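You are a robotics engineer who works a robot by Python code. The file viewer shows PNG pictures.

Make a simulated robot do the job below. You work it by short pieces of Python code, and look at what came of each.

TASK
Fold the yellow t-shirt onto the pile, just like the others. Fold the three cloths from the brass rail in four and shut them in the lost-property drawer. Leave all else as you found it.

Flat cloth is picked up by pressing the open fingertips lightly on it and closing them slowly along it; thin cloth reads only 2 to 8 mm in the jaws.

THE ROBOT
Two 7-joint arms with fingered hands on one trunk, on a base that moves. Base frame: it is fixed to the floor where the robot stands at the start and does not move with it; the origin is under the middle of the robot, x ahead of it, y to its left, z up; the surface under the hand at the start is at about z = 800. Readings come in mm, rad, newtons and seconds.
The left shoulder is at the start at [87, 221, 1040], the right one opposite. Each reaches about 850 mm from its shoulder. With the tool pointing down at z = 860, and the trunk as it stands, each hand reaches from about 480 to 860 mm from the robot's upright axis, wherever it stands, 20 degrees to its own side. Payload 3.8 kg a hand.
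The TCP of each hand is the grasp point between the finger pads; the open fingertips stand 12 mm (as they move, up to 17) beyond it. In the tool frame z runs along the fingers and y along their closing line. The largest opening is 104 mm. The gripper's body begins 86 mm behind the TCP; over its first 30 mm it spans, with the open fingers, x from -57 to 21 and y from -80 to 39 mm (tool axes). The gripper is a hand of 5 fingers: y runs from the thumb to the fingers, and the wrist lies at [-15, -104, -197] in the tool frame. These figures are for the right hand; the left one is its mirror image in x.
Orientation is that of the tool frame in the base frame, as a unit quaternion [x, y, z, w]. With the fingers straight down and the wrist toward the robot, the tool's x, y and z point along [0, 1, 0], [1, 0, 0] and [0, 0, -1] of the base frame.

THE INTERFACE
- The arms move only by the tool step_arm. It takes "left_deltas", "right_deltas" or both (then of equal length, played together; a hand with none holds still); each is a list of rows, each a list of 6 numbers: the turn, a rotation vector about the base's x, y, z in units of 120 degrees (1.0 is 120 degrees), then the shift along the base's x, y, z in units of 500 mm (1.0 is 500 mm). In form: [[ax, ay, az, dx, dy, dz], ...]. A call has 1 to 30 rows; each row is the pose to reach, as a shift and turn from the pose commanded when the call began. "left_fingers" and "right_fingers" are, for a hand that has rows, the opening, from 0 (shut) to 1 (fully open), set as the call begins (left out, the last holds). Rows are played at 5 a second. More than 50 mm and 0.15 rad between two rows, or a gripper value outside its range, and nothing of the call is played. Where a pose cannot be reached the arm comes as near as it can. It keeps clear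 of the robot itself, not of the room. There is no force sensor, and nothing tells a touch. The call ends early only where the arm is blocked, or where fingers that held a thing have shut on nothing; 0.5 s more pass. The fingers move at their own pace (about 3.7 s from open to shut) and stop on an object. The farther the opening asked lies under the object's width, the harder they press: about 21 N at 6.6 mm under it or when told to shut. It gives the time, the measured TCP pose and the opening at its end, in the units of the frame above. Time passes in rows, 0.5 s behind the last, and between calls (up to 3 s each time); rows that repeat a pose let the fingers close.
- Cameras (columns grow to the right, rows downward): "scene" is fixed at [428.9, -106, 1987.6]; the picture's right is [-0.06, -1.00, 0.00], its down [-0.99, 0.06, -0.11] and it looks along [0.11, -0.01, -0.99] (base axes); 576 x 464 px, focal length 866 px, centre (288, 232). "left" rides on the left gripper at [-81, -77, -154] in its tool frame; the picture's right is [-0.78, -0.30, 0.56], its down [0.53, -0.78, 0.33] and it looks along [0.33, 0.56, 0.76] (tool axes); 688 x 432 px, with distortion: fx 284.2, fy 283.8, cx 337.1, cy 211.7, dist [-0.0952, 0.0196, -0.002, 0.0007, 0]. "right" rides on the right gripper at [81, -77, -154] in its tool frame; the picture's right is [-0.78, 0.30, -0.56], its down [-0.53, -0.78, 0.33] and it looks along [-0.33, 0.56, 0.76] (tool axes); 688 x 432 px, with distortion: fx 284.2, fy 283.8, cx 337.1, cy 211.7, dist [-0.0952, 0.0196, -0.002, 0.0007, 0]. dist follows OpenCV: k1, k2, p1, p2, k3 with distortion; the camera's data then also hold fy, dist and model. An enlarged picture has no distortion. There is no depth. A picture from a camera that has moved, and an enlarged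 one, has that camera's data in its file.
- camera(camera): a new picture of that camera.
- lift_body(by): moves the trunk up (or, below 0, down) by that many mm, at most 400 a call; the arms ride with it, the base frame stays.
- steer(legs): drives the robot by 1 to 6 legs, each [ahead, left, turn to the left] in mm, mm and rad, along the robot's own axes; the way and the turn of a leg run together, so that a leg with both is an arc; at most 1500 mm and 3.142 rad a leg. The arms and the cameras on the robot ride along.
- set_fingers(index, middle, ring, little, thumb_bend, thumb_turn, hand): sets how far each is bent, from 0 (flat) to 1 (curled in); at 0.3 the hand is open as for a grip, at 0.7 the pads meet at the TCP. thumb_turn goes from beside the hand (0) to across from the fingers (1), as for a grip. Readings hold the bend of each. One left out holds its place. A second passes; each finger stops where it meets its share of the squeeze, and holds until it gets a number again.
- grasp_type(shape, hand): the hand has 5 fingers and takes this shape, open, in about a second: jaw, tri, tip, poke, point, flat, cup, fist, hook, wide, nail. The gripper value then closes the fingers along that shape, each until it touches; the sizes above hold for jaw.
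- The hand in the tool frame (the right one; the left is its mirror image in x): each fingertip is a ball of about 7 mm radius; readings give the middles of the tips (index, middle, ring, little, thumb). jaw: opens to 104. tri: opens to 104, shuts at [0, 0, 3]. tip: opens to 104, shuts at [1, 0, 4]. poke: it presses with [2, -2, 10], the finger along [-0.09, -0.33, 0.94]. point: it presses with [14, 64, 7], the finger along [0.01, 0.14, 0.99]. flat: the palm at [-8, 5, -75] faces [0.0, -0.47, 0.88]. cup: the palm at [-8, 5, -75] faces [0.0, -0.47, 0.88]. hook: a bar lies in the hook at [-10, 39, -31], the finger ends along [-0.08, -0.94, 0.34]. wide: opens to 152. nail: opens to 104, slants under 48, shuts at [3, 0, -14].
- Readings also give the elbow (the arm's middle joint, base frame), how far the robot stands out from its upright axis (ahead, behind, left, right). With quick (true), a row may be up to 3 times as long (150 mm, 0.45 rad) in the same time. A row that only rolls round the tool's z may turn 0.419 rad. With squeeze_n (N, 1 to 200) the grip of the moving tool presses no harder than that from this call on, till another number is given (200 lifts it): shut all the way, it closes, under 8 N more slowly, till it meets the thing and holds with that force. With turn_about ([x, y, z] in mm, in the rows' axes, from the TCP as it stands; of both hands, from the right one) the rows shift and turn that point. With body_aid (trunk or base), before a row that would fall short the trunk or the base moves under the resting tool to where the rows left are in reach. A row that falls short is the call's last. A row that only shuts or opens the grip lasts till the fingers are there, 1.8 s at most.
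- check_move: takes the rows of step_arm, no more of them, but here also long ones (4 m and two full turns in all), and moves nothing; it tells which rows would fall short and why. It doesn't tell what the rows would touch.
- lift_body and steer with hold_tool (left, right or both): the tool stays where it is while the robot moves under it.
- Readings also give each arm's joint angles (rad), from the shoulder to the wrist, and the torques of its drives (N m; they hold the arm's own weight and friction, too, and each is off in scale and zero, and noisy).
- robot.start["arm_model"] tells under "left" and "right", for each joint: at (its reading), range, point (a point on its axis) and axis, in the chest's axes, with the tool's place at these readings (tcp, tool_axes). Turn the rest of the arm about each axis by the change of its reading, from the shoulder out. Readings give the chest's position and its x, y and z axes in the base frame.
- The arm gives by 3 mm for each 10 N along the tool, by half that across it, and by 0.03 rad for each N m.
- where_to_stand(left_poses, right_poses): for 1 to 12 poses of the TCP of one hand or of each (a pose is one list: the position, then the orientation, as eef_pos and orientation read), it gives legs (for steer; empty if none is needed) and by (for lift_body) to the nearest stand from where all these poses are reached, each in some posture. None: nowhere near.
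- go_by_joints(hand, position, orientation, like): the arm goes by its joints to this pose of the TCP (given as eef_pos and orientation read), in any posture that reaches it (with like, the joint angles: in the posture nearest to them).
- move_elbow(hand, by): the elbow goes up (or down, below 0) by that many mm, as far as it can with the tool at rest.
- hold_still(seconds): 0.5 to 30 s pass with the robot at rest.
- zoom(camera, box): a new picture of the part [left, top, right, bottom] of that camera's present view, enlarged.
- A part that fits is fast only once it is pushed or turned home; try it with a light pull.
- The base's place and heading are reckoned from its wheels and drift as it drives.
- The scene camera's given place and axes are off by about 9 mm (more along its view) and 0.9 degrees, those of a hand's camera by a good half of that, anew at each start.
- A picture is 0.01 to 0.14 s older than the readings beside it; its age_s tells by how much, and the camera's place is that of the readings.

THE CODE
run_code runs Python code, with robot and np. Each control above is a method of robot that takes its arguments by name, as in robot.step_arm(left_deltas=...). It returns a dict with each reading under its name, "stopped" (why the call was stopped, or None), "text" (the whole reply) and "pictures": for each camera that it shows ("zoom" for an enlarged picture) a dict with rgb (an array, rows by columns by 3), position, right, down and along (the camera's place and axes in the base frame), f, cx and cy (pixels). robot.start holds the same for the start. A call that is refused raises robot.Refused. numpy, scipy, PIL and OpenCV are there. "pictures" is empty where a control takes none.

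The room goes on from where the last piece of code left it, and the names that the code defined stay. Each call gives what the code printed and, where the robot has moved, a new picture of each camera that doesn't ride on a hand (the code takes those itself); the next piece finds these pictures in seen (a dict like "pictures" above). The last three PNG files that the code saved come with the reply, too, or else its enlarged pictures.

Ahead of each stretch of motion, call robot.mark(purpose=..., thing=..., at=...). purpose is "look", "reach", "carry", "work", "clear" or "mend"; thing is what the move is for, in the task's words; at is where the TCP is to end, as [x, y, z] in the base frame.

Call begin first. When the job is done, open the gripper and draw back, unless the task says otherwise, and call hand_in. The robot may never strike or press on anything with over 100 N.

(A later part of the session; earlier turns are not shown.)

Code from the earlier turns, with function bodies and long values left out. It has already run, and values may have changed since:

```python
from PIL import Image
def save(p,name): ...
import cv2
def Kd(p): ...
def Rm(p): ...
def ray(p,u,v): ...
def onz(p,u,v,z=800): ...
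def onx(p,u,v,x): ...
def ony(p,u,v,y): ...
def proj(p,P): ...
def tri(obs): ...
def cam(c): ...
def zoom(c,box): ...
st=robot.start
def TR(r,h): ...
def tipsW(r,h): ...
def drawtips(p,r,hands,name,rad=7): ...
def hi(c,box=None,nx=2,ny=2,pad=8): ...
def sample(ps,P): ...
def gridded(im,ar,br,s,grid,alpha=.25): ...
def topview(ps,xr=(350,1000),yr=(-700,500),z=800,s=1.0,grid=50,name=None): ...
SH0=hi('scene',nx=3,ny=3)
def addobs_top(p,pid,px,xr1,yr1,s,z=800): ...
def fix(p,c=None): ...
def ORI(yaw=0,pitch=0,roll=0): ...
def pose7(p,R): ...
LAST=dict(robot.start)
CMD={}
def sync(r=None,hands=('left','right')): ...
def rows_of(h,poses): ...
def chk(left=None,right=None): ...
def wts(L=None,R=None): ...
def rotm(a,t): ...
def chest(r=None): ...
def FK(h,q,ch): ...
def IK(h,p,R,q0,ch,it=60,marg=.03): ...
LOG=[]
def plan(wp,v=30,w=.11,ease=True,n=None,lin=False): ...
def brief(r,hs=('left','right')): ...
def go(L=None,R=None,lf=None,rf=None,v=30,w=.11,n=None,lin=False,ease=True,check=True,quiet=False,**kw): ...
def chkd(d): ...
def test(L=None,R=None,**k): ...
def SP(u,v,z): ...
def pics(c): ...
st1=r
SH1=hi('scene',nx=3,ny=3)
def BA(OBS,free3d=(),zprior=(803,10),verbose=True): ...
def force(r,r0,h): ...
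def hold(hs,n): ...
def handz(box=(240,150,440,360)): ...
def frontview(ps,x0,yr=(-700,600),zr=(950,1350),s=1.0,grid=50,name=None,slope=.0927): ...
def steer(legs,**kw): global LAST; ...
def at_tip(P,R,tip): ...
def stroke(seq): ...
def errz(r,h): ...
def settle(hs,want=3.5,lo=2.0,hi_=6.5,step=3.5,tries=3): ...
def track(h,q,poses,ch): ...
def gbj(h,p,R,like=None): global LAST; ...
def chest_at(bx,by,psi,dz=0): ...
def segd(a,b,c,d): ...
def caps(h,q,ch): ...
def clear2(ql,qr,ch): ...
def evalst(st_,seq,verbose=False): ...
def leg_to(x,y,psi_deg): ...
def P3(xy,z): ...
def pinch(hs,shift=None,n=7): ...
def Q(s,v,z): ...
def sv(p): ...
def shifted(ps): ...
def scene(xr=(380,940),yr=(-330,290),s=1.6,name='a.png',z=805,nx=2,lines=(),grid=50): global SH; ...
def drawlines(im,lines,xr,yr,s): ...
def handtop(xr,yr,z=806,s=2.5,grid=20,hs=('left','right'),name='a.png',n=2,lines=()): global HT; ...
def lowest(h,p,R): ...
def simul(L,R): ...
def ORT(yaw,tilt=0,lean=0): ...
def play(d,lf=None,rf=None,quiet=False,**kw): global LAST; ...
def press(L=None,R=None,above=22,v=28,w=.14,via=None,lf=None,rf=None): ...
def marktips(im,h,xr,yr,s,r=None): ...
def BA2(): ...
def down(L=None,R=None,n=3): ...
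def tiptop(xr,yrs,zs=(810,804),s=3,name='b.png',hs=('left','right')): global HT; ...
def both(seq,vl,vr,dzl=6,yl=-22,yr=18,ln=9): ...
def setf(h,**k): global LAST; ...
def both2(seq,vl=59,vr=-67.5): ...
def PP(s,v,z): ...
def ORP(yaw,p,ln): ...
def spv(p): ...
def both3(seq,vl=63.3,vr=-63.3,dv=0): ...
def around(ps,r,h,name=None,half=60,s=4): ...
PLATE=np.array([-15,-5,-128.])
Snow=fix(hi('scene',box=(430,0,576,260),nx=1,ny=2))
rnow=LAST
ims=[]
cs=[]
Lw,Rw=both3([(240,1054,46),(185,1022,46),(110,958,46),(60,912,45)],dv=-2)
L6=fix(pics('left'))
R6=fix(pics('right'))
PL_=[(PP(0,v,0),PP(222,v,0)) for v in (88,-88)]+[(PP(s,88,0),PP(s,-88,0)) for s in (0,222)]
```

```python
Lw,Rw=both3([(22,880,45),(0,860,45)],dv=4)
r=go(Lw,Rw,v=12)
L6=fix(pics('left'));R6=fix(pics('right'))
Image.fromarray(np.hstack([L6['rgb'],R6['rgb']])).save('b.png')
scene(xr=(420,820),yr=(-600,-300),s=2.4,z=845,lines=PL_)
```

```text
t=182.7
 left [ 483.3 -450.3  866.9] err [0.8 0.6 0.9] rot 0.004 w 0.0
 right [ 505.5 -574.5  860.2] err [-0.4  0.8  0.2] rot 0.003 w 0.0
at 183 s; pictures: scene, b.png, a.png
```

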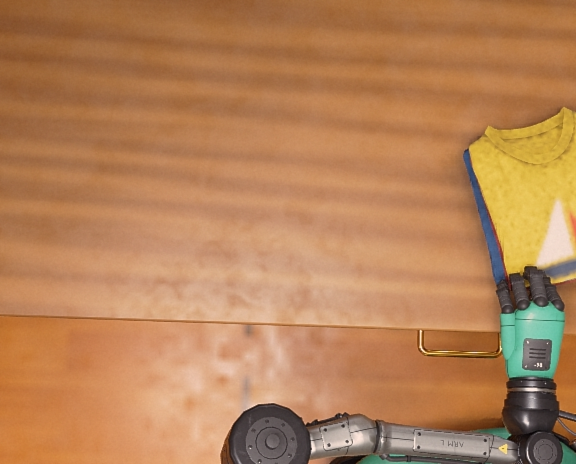

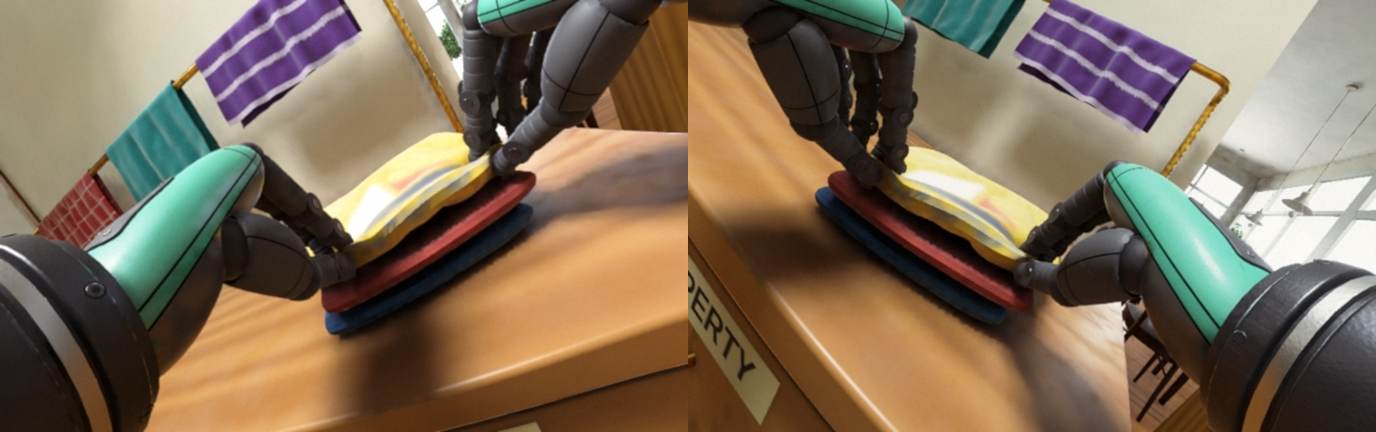

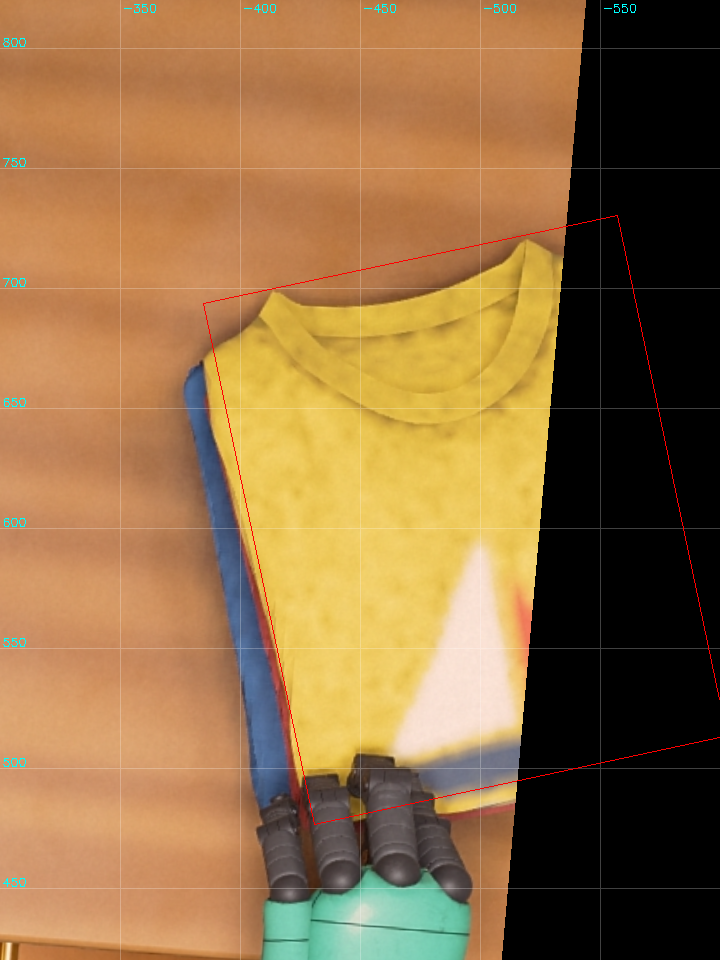

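```python
robot.mark(purpose='clear',thing='yellow t-shirt',at=[float(v) for v in PP(-40,-60,885)])
def release(hs,f=.3,shift=None,n=7):
    d={}
    for h in hs:
        p0,R=CMD[h];s=(shift or {}).get(h,0);y=R.apply([0,1,0])
        d[h]=[(p0+y*s*min(1,i/(n-1)),R) for i in range(1,n+1)]
    return play(d,lf=f if 'left' in hs else None,rf=f if 'right' in hs else None)
r=release(['left','right'],.32,{'left':9,'right':9})
A=handz((240,150,460,350))
Lw,Rw=both3([(-14,888,40)],dv=4);r=go(Lw,Rw,v=12)
Image.fromarray(np.vstack([A,handz((240,150,460,350))])).save('b.png')
```

```text
t=184.9
 left [ 489.1 -450.2  873.3] err [0.3 0.6 0.9] rot 0.002 w 34.4
 right [ 510.8 -572.4  867. ] err [-0.9  0.3  0.6] rot 0.005 w 33.7
NOT MOVED: right hand would fall short: row 3, 4 (row 3: joint 4 at its end (1 is at the shoulder); short by 6.0 mm and 0.017 rad; the last pose is in reach with the trunk moved by 50.0 mm; with body_aid the robot looks for a place from which the rows are in reach)
Traceback (most recent call last):
  File "code84", line 11, in <module>
    Lw,Rw=both3([(-14,888,40)],dv=4);r=go(Lw,Rw,v=12)
                                       ~~^^^^^^^^^^^^
  File "code10", line 57, in go
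    print('NOT MOVED:',t);raise RuntimeError('unreachable')
                          ^^^^^^^^^^^^^^^^^^^^^^^^^^^^^^^^^
RuntimeError: unreachable
at 185 s; pictures: scene, 703_zoom.png, 704_zoom.png
```

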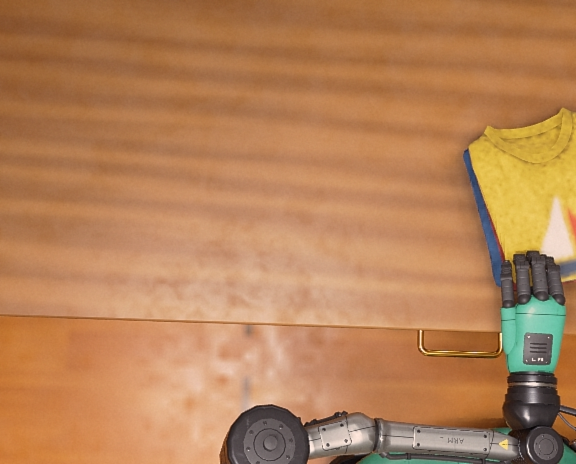

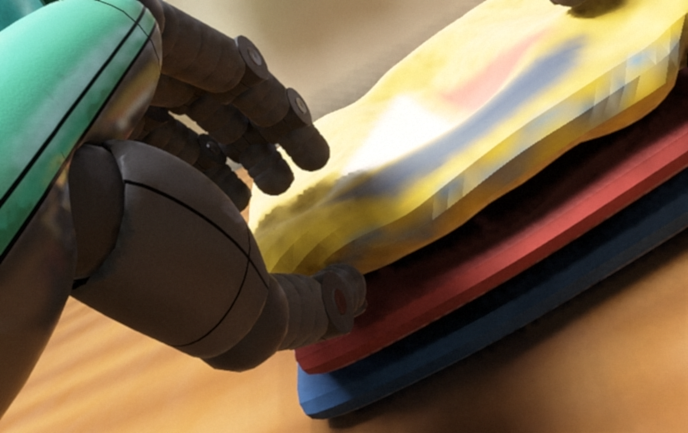

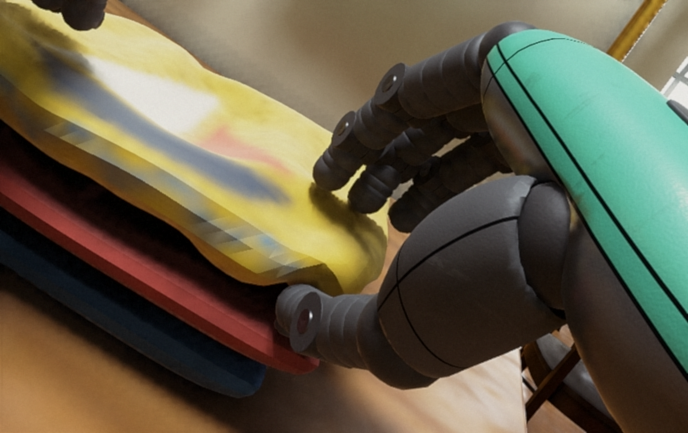

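```python
Lw,Rw=both3([(-10,872,33),(-10,910,26),(40,1010,30)],vl=70,vr=-70,dv=4);simul(Lw,Rw);r=go(Lw,Rw,v=20)
scene(xr=(420,820),yr=(-600,-300),s=2.4,z=845,lines=PL_)
L7=fix(pics('left'));R7=fix(pics('right'))
Image.fromarray(np.hstack([L7['rgb'],R7['rgb']])).save('b.png')
handtop((420,780),(-680,-320),z=848,s=1.9,name='c.png',lines=PL_,grid=50)
```

```text
ik [0. 5.] clear [30. 56.] [ 1.92  0.6  -1.34  2.2   0.63 -1.51  1.46] [ 1.14  1.15 -0.51  2.29  1.   -1.03  0.71]
t=187.5
 left [ 520.8 -436.3 1016.7] err [ 0.6 -0.3  0.7] rot 0.006 w 34.4
 right [ 546.  -572.8 1010. ] err [-0.4  0.8  0. ] rot 0.009 w 33.6
at 188 s; pictures: scene, a.png, b.png, c.png
```

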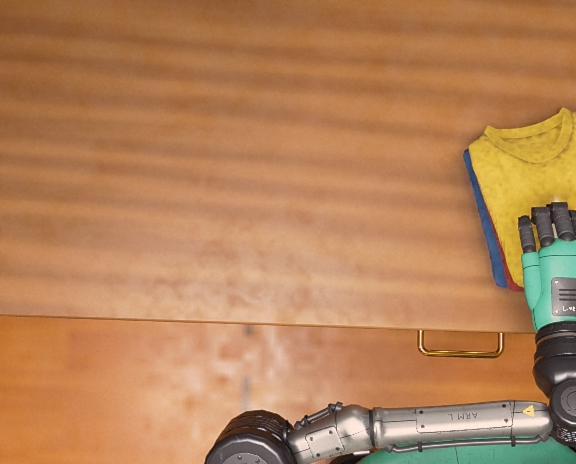

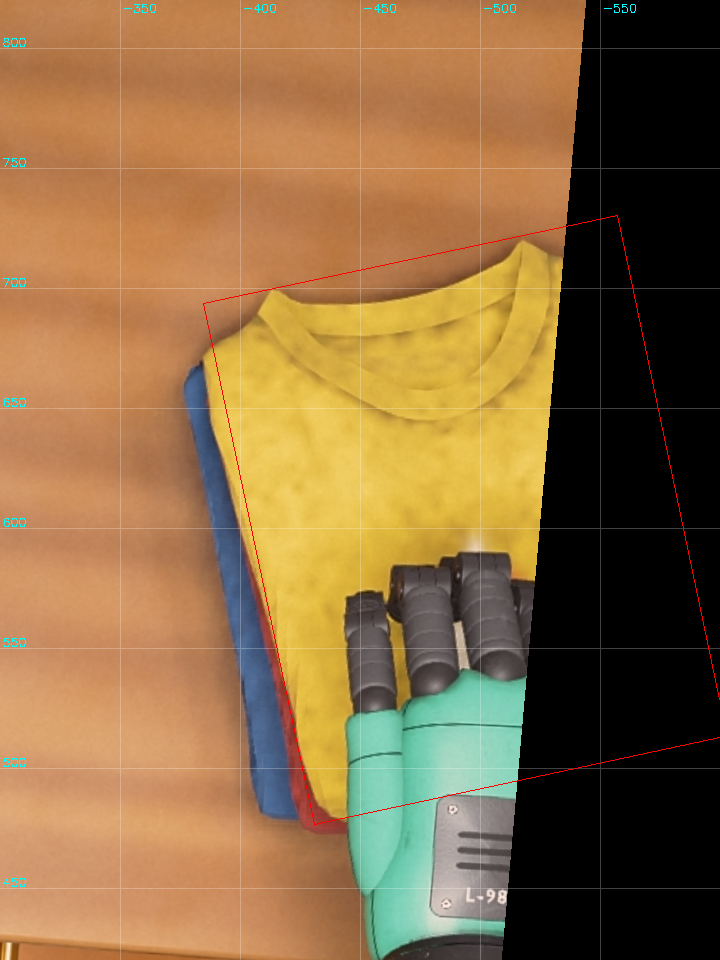

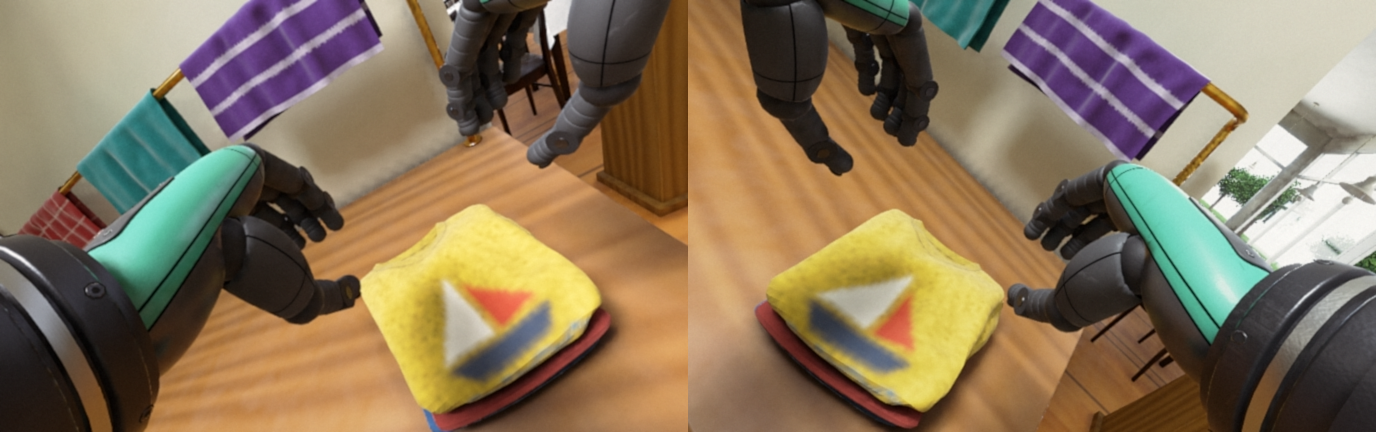

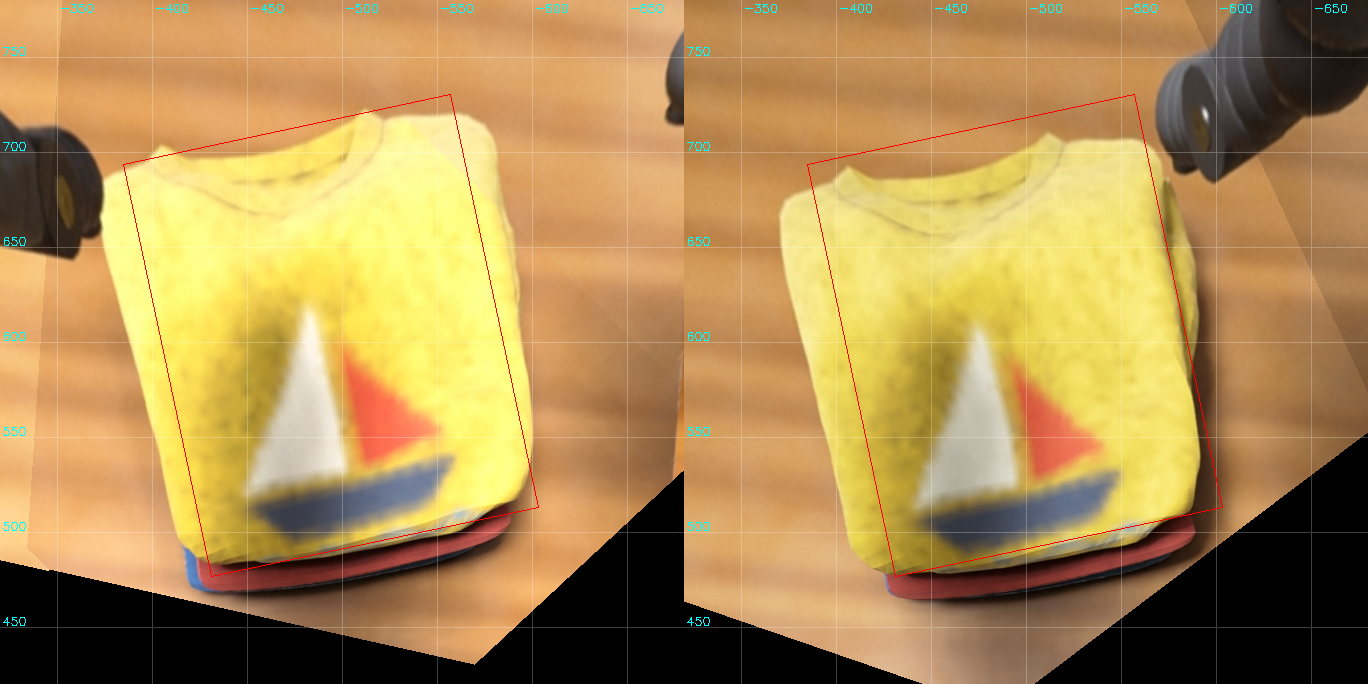

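```python
print('sail',tri([(L7,446,279),(R7,222,276)]),'hull',tri([(L7,448,372),(R7,123,303)]))
ZL=fix(zoom('left',(160,0,420,160)),'left');ZR=fix(zoom('right',(300,0,570,190)),'right')
save(ZL,'a.png');save(ZR,'b.png')
```

```text
sail (array([ 573.69122628, -487.82736865,  890.87284706]), [3.1370114401096405, 3.137011440109744]) hull (array([ 500.45385812, -453.25335735,  865.39042342]), [4.39314325695858, 4.3931432569587665])
at 188 s; pictures: a.png, b.png
```

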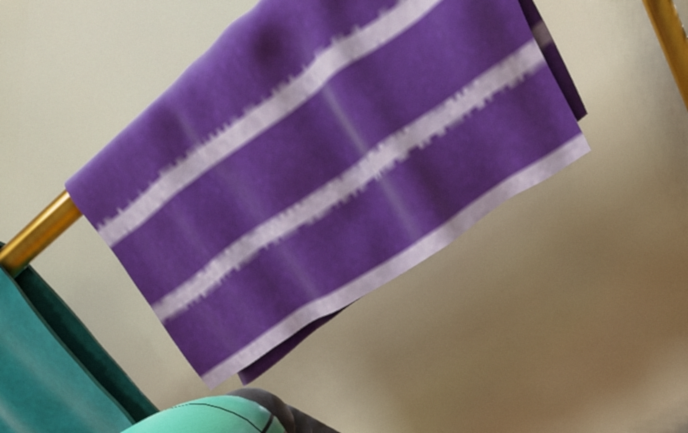

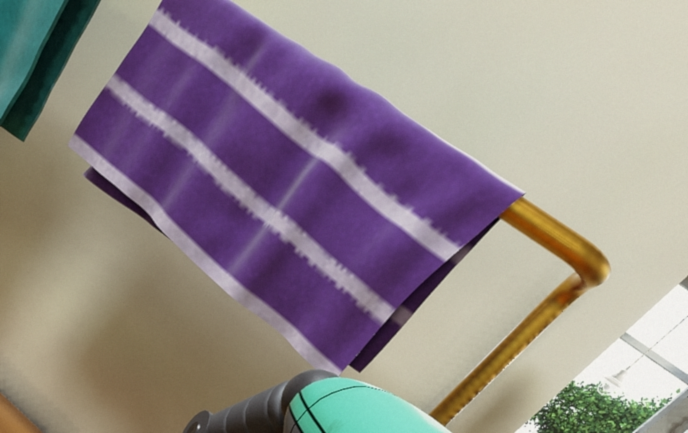

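```python
ims=[]
LH7=fix(hi('left',box=(340,180,640,432),nx=1,ny=1));RH7=fix(hi('right',box=(50,180,350,432),nx=1,ny=1))
save(LH7[0],'a.png');save(RH7[0],'b.png')
S7=shifted([fix(pics('scene'))])[0]
print(tri([(S7,557,197),(L7,446,279)]),tri([(S7,557,197),(R7,222,276)]))
```

```text
(array([ 591.50218072, -487.54670221,  876.86821802]), [0.9762049262737583, 0.9762049262737938]) (array([ 588.70181158, -485.48228708,  874.15631411]), [5.063980029532262, 5.063980029532191])
at 188 s; pictures: a.png, b.png
```

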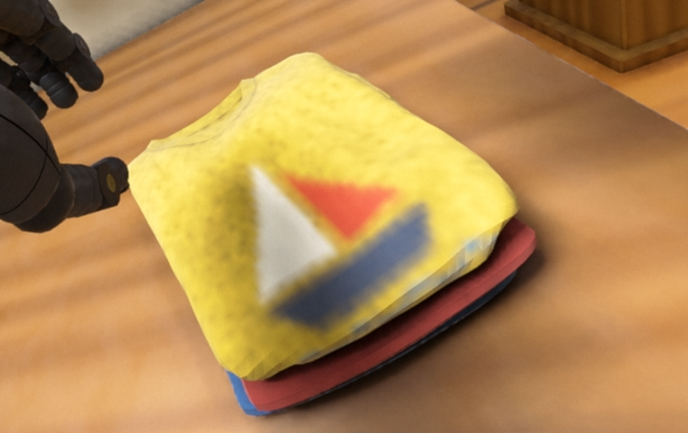

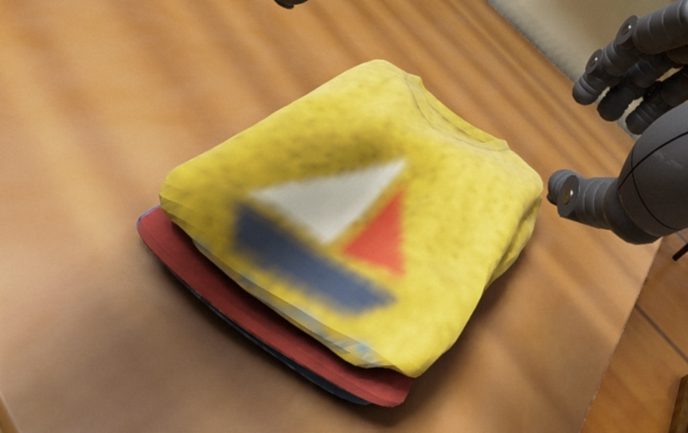

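```python
a=LH7[0];b=RH7[0]
for k,(u,v) in {'sail tip':((255,166),(404,158)),'jib tip':((289,177),(402,190)),'jib corner':((397,188),(403,274)),'sail L':((262,303),(246,195)),'hull R':((425,204),(396,298)),'collar R':((247,78),(506,141)),'collar L':((153,141),(418,76)),'red nearL':((252,405),(140,222)),'red nearR':((533,236),(405,392))}.items():
    X,e=tri([(a,*u),(b,*v)]);print(k,X.round(0),spv(X),np.round(e[0],1))
a=ZL;b=ZR
for k,(u,v) in {'front BL':((212,390),(68,145)),'back BL':((245,384),(84,178)),'front BR':((591,151),(340,376)),'back BR':((587,116),(359,372)),'stripe2 L':((157,314),(110,80)),'stripe2 R':((541,50),(388,316))}.items():
    X,e=tri([(a,*u),(b,*v)]);print(k,X.round(0),np.round(e[0],1))
```

```text
sail tip [ 580. -486.  885.] [89.8 12.8] 2.1
jib tip [ 569. -501.  875.] [75.5  0.1] 2.1
jib corner [ 523. -545.  889.] [ 21.8 -32.9] 2.7
sail L [ 500. -455.  878.] [17.3 59.3] 3.1
hull R [ 515. -551.  882.] [ 12.3 -37.2] 1.9
collar R [ 692. -516.  866.] [192.8 -39.5] 3.0
collar L [ 678. -413.  863.] [200.8  64. ] 2.8
red nearL [ 475. -423.  837.] [ 0.2 96.3] 3.0
red nearR [ 504. -587.  846.] [ -5.4 -70.2] 0.2
front BL [ 902. -268. 1092.] 2.9
back BL [ 935. -279. 1078.] 4.9
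front BR [ 900. -585. 1075.] 0.0
back BR [ 911. -595. 1090.] 3.7
stripe2 L [ 903. -274. 1154.] 3.4
stripe2 R [ 880. -582. 1135.] 3.7
at 188 s; pictures: none, as the robot has not moved
```

```python
RY=-5.3;ra=np.array([np.cos(np.radians(RY)),np.sin(np.radians(RY)),0]);rb=np.array([-ra[1],ra[0],0])
robot.mark(purpose='reach',thing='purple cloth on the brass rail',at=[885,-565,1100])
r=steer([leg_to(125,-365,RY)])
def thumbpose(T,R,op):
    return (np.array(T,float)-R.apply([0,-(op*52+7.5),3.2]),R)
RG=ORI(RY,107)
Lw=[((760,-330,1070),ORI(RY-4,70)),thumbpose((850,-285,1065),RG,.7)]
Rw=[((745,-520,1070),ORI(RY+4,70)),thumbpose((826,-550,1065),RG,.7)]
simul(Lw,Rw);test(Lw,Rw);print(lowest('right',*Rw[-1]))
```

```text
steer None [126.0, -367.7, -0.086] [660.6, -424.0, 1016.3] [661.8, -563.5, 1010.4] [600.0, 390.0, 420.0, 560.0]
ik [0. 0.] clear [ 5. 77.] [ 1.68  0.73 -1.61  1.63 -1.21 -1.32  2.21] [ 1.06  0.49 -0.78  1.63 -1.7  -0.86  2.1 ]
15 rows: every row is in reach
[1105, 1105, 1104, 1102, 1091, 1105, 1054, 1027, 959, 894]
at 190 s; pictures: scene
```

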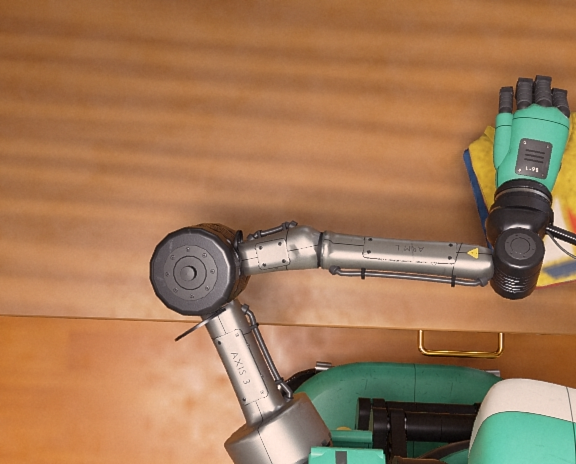

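```python
def simul(L,R,show=True):
    ch=chest();ql=np.array(LAST['left_joint angles']);qr=np.array(LAST['right_joint angles'])
    d=plan({'left':L,'right':R});out=[]
    for a,b in zip(d['left'],d['right']):
        ql,el,al=IK('left',*a,ql,ch);qr,er,ar=IK('right',*b,qr,ch);Pl=FK('left',ql,ch)[2];Pr=FK('right',qr,ch)[2]
        out.append((el+al*200,er+ar*200,*clear2(ql,qr,ch),Pl[3,2],Pl[5,2],Pr[3,2],Pr[5,2]))
    o=np.array(out);print('ik',o[:,:2].max(0).round(),'clear',o[:,2:4].min(0).round(),'min z elbow/wrist',o[:,4:].min(0).round(),'elbows',Pl[3].round(),Pr[3].round())
Lw=[((740,-315,1080),ORI(RY-6,62)),thumbpose((850,-285,1090),RG,.7)]
Rw=[((735,-555,1080),ORI(RY+8,62)),thumbpose((826,-550,1090),RG,.7)]
simul(Lw,Rw);r=go(Lw,Rw,lf=.7,rf=.7,v=30)
print(r['left_elbow'],r['right_elbow'],r['left_joint angles'],r['right_joint angles'])
La=fix(pics('left'));Ra=fix(pics('right'))
Image.fromarray(np.hstack([La['rgb'],Ra['rgb']])).save('a.png')
```

```text
ik [0. 0.] clear [39. 76.] min z elbow/wrist [996. 973. 837. 973.] elbows [475.   4. 996.] [ 388. -702.  849.]
t=193.9 STOP:stopped in row 14 (right hand): the arm was blocked; the commanded pose is now the measured one
 left [ 806.5 -286.6 1118.7] err [-27.7  -3.1 -12.3] rot 0.232 w 71.8
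 right [ 789.6 -550.3 1119.7] err [-20.6  -1.8 -11.3] rot 0.243 w 74.3
Traceback (most recent call last):
  File "code90", line 11, in <module>
    simul(Lw,Rw);r=go(Lw,Rw,lf=.7,rf=.7,v=30)
                   ~~^^^^^^^^^^^^^^^^^^^^^^^^
  File "code10", line 58, in go
    return play(d,lf,rf,quiet,**kw)
  File "code52", line 17, in play
    brief(r,hs);sync(r,hs);raise RuntimeError('stopped: '+str(r.get('stopped')))
                           ^^^^^^^^^^^^^^^^^^^^^^^^^^^^^^^^^^^^^^^^^^^^^^^^^^^^^
RuntimeError: stopped: stopped in row 14 (right hand): the arm was blocked; the commanded pose is now the measured one
at 194 s; pictures: scene
```

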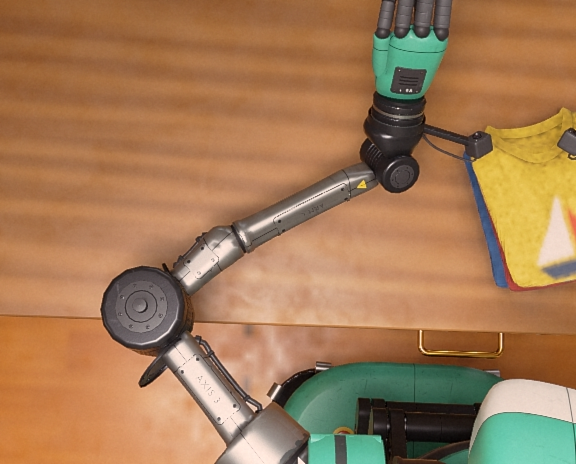

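```python
print(LOG[-1])
p,R,P,A=FK('right',LAST['right_joint angles'],chest());print(P.round(0))
La=fix(pics('left'));Ra=fix(pics('right'))
Image.fromarray(np.hstack([La['rgb'],Ra['rgb']])).save('a.png')
scene(xr=(420,820),yr=(-600,-300),s=2.4,z=845,lines=PL_,name='b.png')
```

```text
time_s: 193.9
left_eef_pos: [806.5, -286.6, 1118.7]
left_orientation: [0.513, 0.451, 0.486, 0.545]
left_gripper_width: 71.8
left_shape: jaw
left_bend: [0.42, 0.42, 0.42, 0.43, 0.43, 0.99]
left_fingertips: [[-5.2, 44.5, 3.7], [10.7, 42.4, 4.2], [28.0, 43.7, 0.2], [41.7, 45.5, -12.9], [-0.2, -44.0, 2.5]]
left_joint angles: [1.663, 0.871, -1.473, 1.927, -0.92, -1.152, 1.953]
left_joint torques: [11.48, -0.58, 9.44, 0.86, -0.6, -0.41, 0.04]
left_elbow: [453.0, 36.1, 1005.0]
right_eef_pos: [789.6, -550.3, 1119.7]
right_orientation: [0.496, 0.475, 0.497, 0.53]
right_gripper_width: 74.3
right_shape: jaw
right_bend: [0.42, 0.42, 0.42, 0.42, 0.41, 0.99]
right_fingertips: [[5.9, 44.0, 4.2], [-10.8, 43.9, 3.7], [-27.9, 44.1, 0.3], [-42.3, 46.2, -13.6], [-0.4, -45.0, 3.6]]
right_joint angles: [0.963, 0.52, -0.609, 1.911, -1.147, -0.66, 1.564]
right_joint torques: [13.76, 0.28, 5.86, 5.18, -0.38, 0.19, -0.01]
right_elbow: [368.0, -736.9, 854.0]
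left joints allow a turn about the tool's z of: [1.92, -3.142]
right joints allow a turn about the tool's z of: [2.967, -1.92]
trunk travel left (down, up): [-132.0, 325.0]
robot x, y, heading: [126.0, -367.5, -0.086]
stands out: [690.0, 390.0, 490.0, 430.0]
chest position: [173.9, -368.2, 1050.8]
chest axes: [[0.9593, -0.0782, -0.2714], [0.0813, 0.9967, 0.0003], [0.2705, -0.0223, 0.9625]]
stopped in row 14 (right hand): the arm was blocked; the commanded pose is now the measured one
[[ 200. -523. 1040.]
 [ 194. -592. 1040.]
 [ 239. -639.  981.]
 [ 368. -737.  853.]
 [ 457. -686.  891.]
 [ 598. -556. 1004.]
 [ 640. -558. 1040.]]
at 194 s; pictures: a.png, b.png
```

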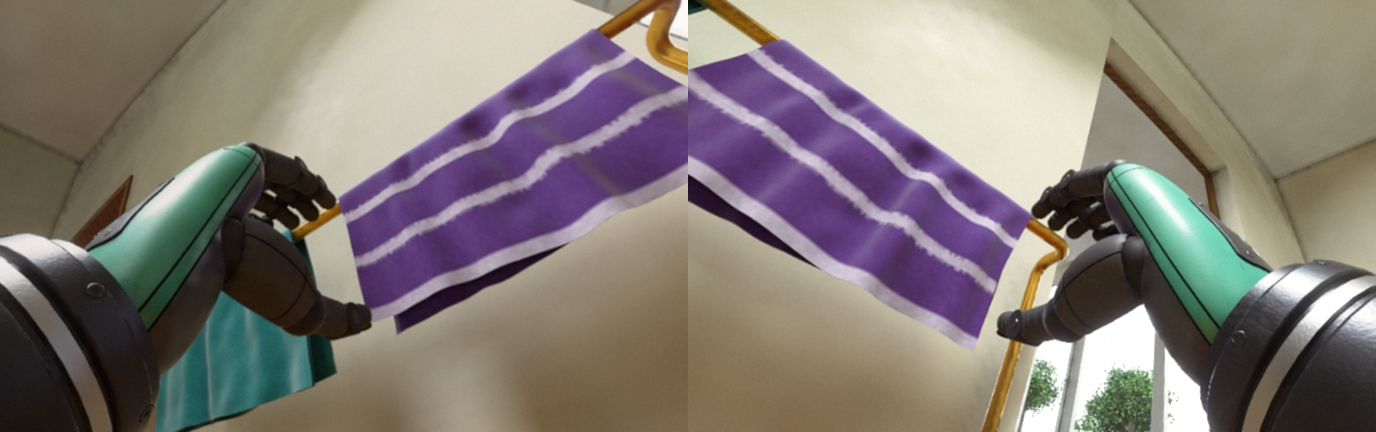

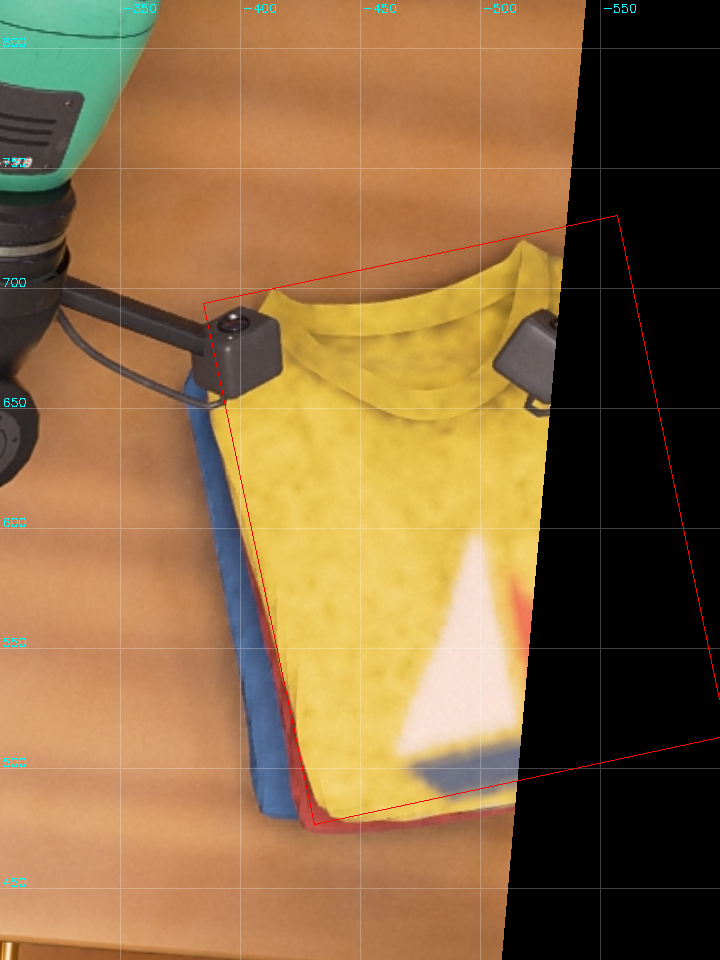

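```python
robot.mark(purpose='mend',thing='right elbow clear of the table',at=[float(v) for v in CMD['right'][0]])
def elbow(h,by):
    global LAST
    r=robot.move_elbow(hand=h,by=by);LAST=r;LOG.append(r['text']);print(r['stopped'],r[h+'_elbow'],r[h+'_joint angles'],r[h+'_eef_pos']);return r
r=elbow('right',150)
def armcheck(d):
    ch=chest();out={}
    for h in d:
        q=np.array(LAST[h+'_joint angles']);m=1e9
        for a in d[h]:
            q,e,an=IK(h,*a,q,ch);P=FK(h,q,ch)[2]
            if P[3,0]>456+.092*P[3,1]-110: m=min(m,P[3,2])
        out[h]=(round(m) if m<1e8 else None,P[3].round())
    return out
def go(L=None,R=None,lf=None,rf=None,v=30,w=.11,n=None,lin=False,ease=True,check=True,quiet=False,zmin=915,**kw):
    wp={}
    if L: wp['left']=L
    if R: wp['right']=R
    d=plan(wp,v,w,ease,n,lin)
    if check:
        t=chkd(d)
        if 'every row' not in t: print('NOT MOVED:',t);raise RuntimeError('unreachable')
        ac=armcheck(d)
        if any(a[0] is not None and a[0]<zmin for a in ac.values()): print('NOT MOVED: elbow low',ac);raise RuntimeError('elbow')
    return play(d,lf,rf,quiet,**kw)
ZL=fix(zoom('left',(330,200,560,360)),'left');ZR=fix(zoom('right',(120,200,350,360)),'right')
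La=fix(pics('left'));Ra=fix(pics('right'))
Image.fromarray(np.hstack([ZL['rgb'],ZR['rgb']])).save('a.png')
print('BL',tri([(La,372,322),(L7,229,139),(R7,315,50)]),'backBL',tri([(La,398,334),(L7,245,139),(R7,320,67)]))
print('BR',tri([(Ra,288,350),(L7,384,48),(R7,443,161)]))
print('railL',tri([(La,339,203),(Ra,0,66),(L7,180,68)]),'railR',tri([(La,598,30),(Ra,343,214),(R7,520,82)]))
```

```text
None [386.9, -809.1, 1002.0] [1.646, 0.855, -1.443, 1.913, -0.906, -1.14, 1.922] [790.2, -551.0, 1118.9]
BL (array([ 919.52713597, -259.30550506, 1101.10364286]), [1.0389734108120177, 3.4852953625627516, 3.4984238977779376]) backBL (array([ 933.53891787, -278.11089794, 1082.22123636]), [4.419231171353832, 4.488051568398971, 5.922086451591671])
BR (array([ 893.24463854, -584.73394172, 1076.60279907]), [3.269977873521798, 1.0765941025575974, 2.1969910232412246])
railL (array([ 899.48906512, -275.368046  , 1211.01035472]), [17.127312829634935, 49.80739364160196, 34.25357286970754]) railR (array([ 892.59571888, -593.17392285, 1243.46704209]), [4.544165903527762, 0.7164737967518868, 4.2164989160664605])
at 196 s; pictures: scene, a.png
```

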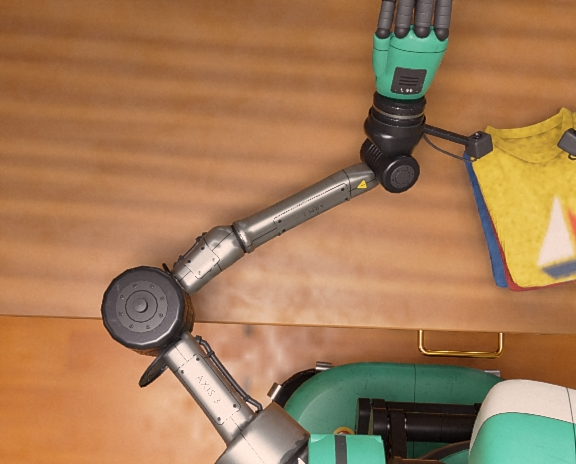

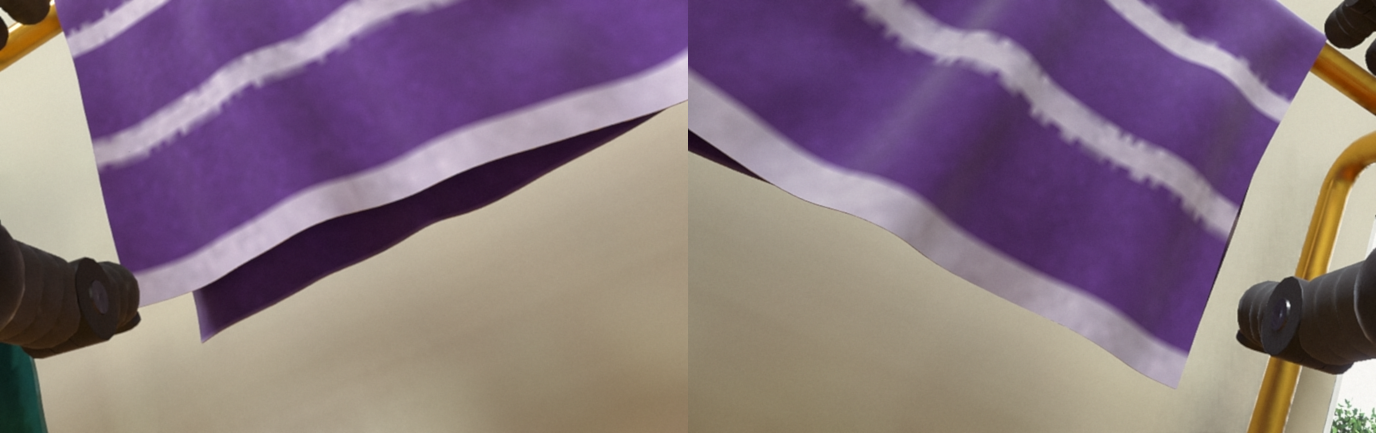

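```python
robot.mark(purpose='reach',thing='purple cloth on the brass rail',at=[890,-568,1095])
ZLa,ZRa=ZL,ZR
Lw=[thumbpose((872,-279,1082),RG,.7)];Rw=[thumbpose((846,-566,1066),RG,.7)]
simul(Lw,Rw);r=go(Lw,Rw,v=20);print(r['left_elbow'],r['right_elbow'])
Lb=fix(pics('left'));Rb=fix(pics('right'))
ZLb=fix(zoom('left',(290,180,520,340)),'left');ZRb=fix(zoom('right',(160,180,390,340)),'right')
Image.fromarray(np.hstack([Lb['rgb'],Rb['rgb']])).save('a.png');Image.fromarray(np.hstack([ZLb['rgb'],ZRb['rgb']])).save('b.png')
```

```text
ik [0. 0.] clear [ 68. 217.] min z elbow/wrist [993. 965. 982. 949.] elbows [480.  -4. 993.] [ 418. -773.  982.]
t=197.0
 left [ 856.3 -278.2 1123. ] err [ 0.1 -0.7 -0. ] rot 0.005 w 71.8
 right [ 830.4 -564.3 1106.7] err [ 0.2  0.2 -0.3] rot 0.007 w 74.3
[478.8, -4.1, 991.1] [418.1, -773.0, 983.9]
at 197 s; pictures: scene, a.png, b.png
```

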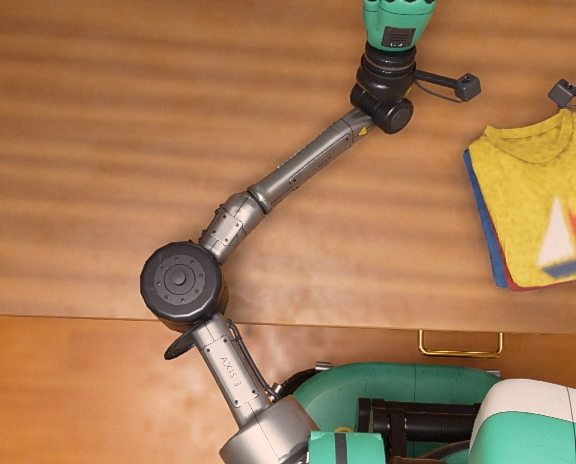

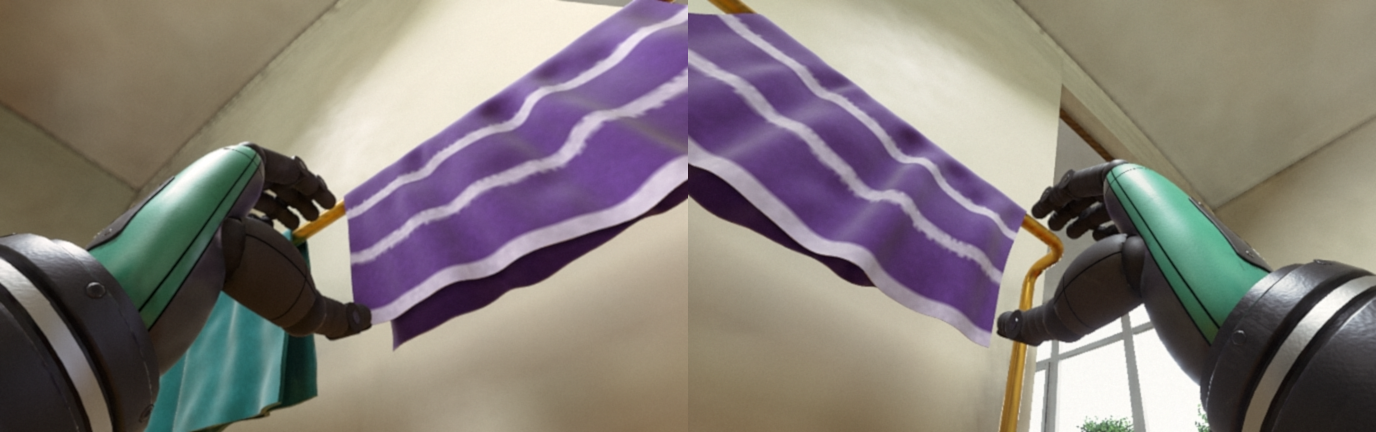

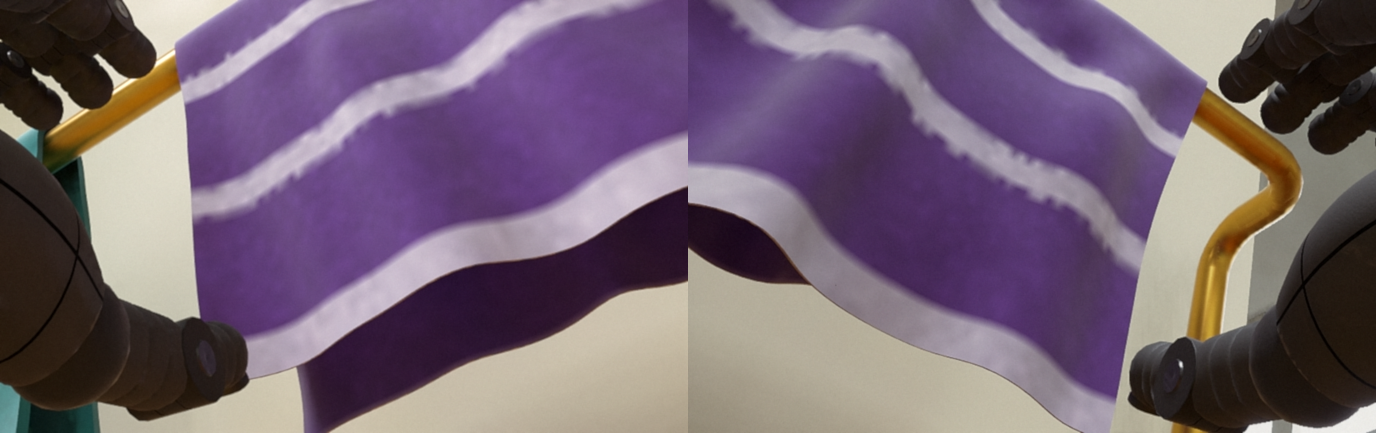

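```python
for k,o in {'BR':[(ZRa,490,388),(Rb,302,346)],'s2R':[(ZRa,543,236),(ZRb,449,272)],'s1R':[(ZRa,594,120),(ZRb,486,157)],'s2L':[(ZLa,100,168),(ZLb,194,220)],'s1L':[(ZLa,73,59),(ZLb,185,104)],'backBL':[(ZLa,202,343),(Lb,394,350)],'bandR':[(ZRa,499,353),(ZRb,427,402)]}.items():
    X,e=tri(o);print(k,X.round(0),np.round(e,1))
print('L edge pts',[onx(ZLb,u,v,x).round(0) for x in (905,915) for u,v in ((250,379),(298,366),(200,317))])
print(tipsW(LAST,'left')[4],tipsW(LAST,'right')[4])
```

```text
BR [ 887. -582. 1071.] [0.2 0.2]
s2R [ 896. -585. 1131.] [0.5 0.5]
s1R [ 895. -589. 1190.] [0.1 0.1]
s2L [ 907. -266. 1155.] [0.4 0.4]
s1L [ 908. -271. 1209.] [0.1 0.1]
backBL [ 935. -272. 1086.] [0.6 0.6]
bandR [ 892. -583. 1083.] [0.7 0.7]
L edge pts [array([ 905., -273., 1095.]), array([ 905., -287., 1093.]), array([ 905., -262., 1119.]), array([ 915., -269., 1101.]), array([ 915., -284., 1098.]), array([ 915., -257., 1125.])]
[ 871.49707673 -279.77802533 1081.66177683] [ 847.0393433  -566.46865476 1064.78879397]
at 197 s; pictures: none, as the robot has not moved
```

```python
Lw=[thumbpose((915,-278,1082),RG,.7),thumbpose((917,-278,1092),RG,.7),thumbpose((915,-278,1111),RG,.7)]
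Rw=[thumbpose((895,-566,1058),RG,.7),thumbpose((897,-566,1068),RG,.7),thumbpose((894,-566,1087),RG,.7)]
r=go(Lw,Rw,v=10,lin=True)
Image.fromarray(handz((270,180,470,400))).save('b.png')
```

```text
t=199.5
 left [ 899.7 -276.3 1152.3] err [0.5 0.2 0.3] rot 0.003 w 71.8
 right [ 878.7 -564.6 1128.1] err [ 0.5 -0.1  0.1] rot 0.006 w 74.3
at 199 s; pictures: scene, b.png
```

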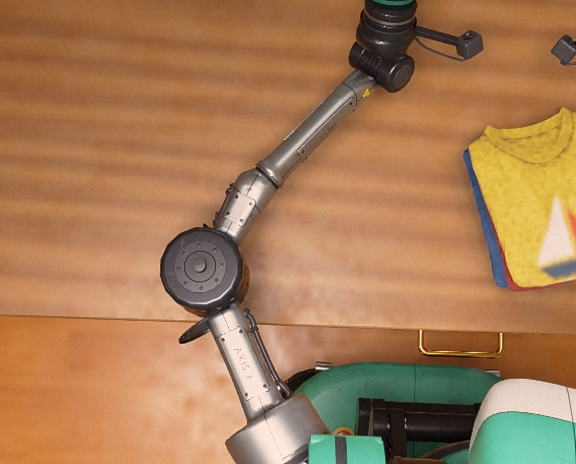

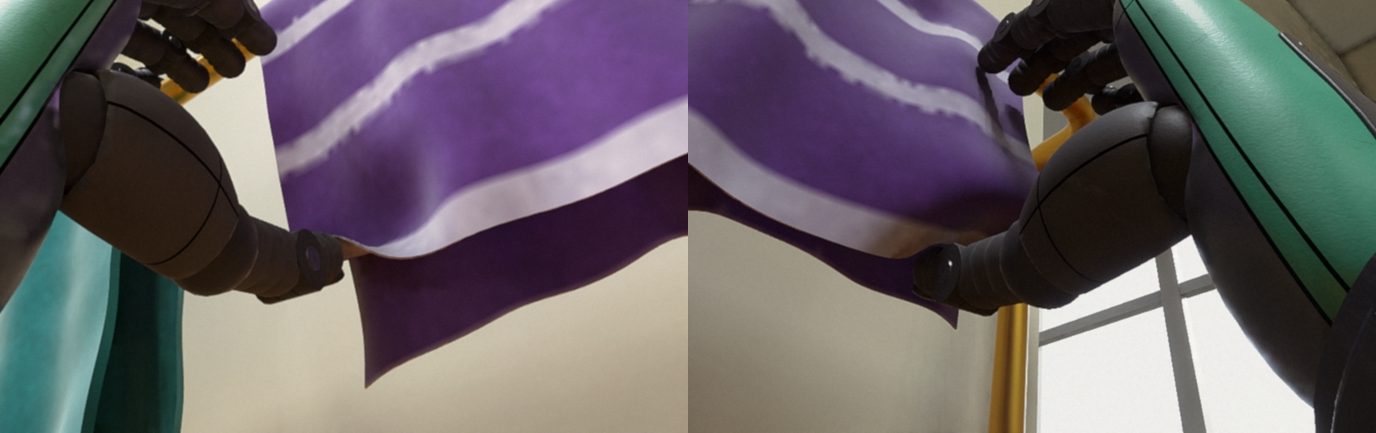

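```python
Image.fromarray(np.hstack([zoom('left',(310,260,420,340))['rgb'],zoom('right',(255,260,365,340))['rgb']])).save('b.png')
Image.fromarray(np.hstack([cam('left')['rgb'],cam('right')['rgb']])).save('a.png')
```

```text
at 200 s; pictures: b.png, a.png
```

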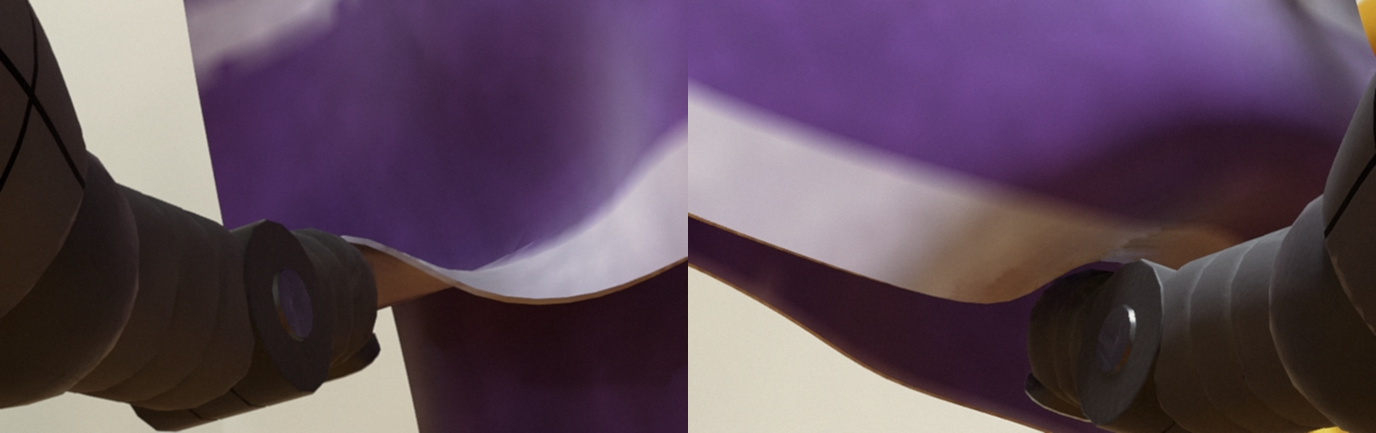

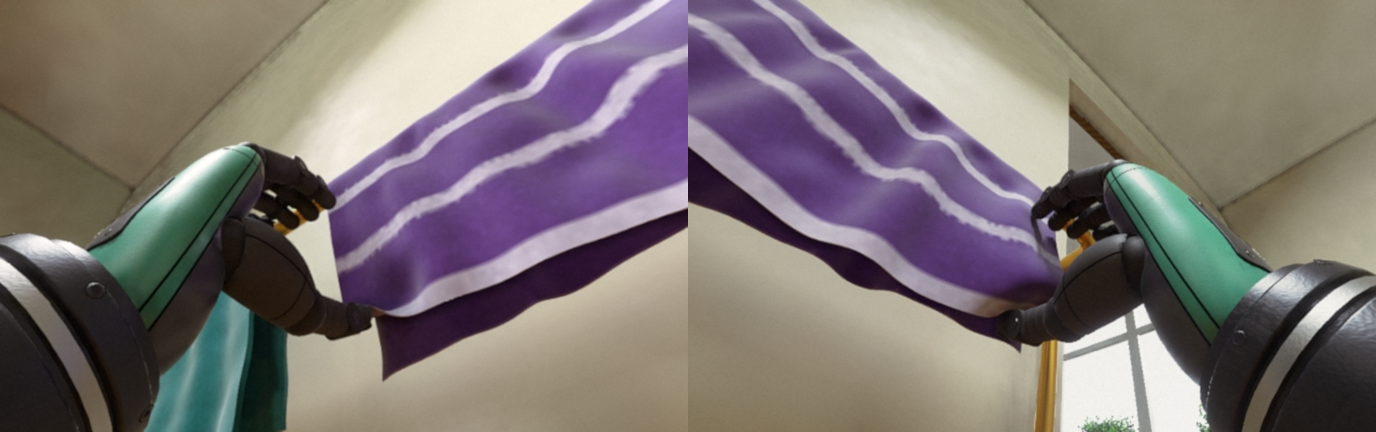

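```python
def closeon(N=14,op=.7,fwd=(6,2),R_=None):
    d={}
    for h,f in zip(('left','right'),fwd):
        p0,R=CMD[h];y=R.apply([0,1,0])
        d[h]=[(p0-y*(op*52)*min(1,i/(N-1))+ra*f*min(1,max(0,i-5)/5),R) for i in range(1,N+1)]
    return play(d,lf=0,rf=0)
r=closeon()
Image.fromarray(handz((280,200,420,330))).save('b.png');print(r['left_fingertips'],r['right_fingertips'])
```

```text
t=202.8
 left [ 916.4 -277.8 1117.1] err [ 0.7  0.3 -0.1] rot 0.004 w 0.0
 right [ 890.9 -565.9 1093.1] err [ 0.1 -0.2 -0.1] rot 0.005 w 0.0
[[-5.8, 2.9, 4.1], [10.6, 1.0, 5.2], [28.0, -0.6, 0.1], [42.6, 2.4, -12.2], [-0.5, -5.7, 4.2]] [[8.1, 4.2, 5.3], [-11.6, 0.1, 3.4], [-27.5, -0.1, 0.6], [-42.8, 2.4, -11.6], [0.8, -6.3, 3.5]]
at 203 s; pictures: scene, b.png
```

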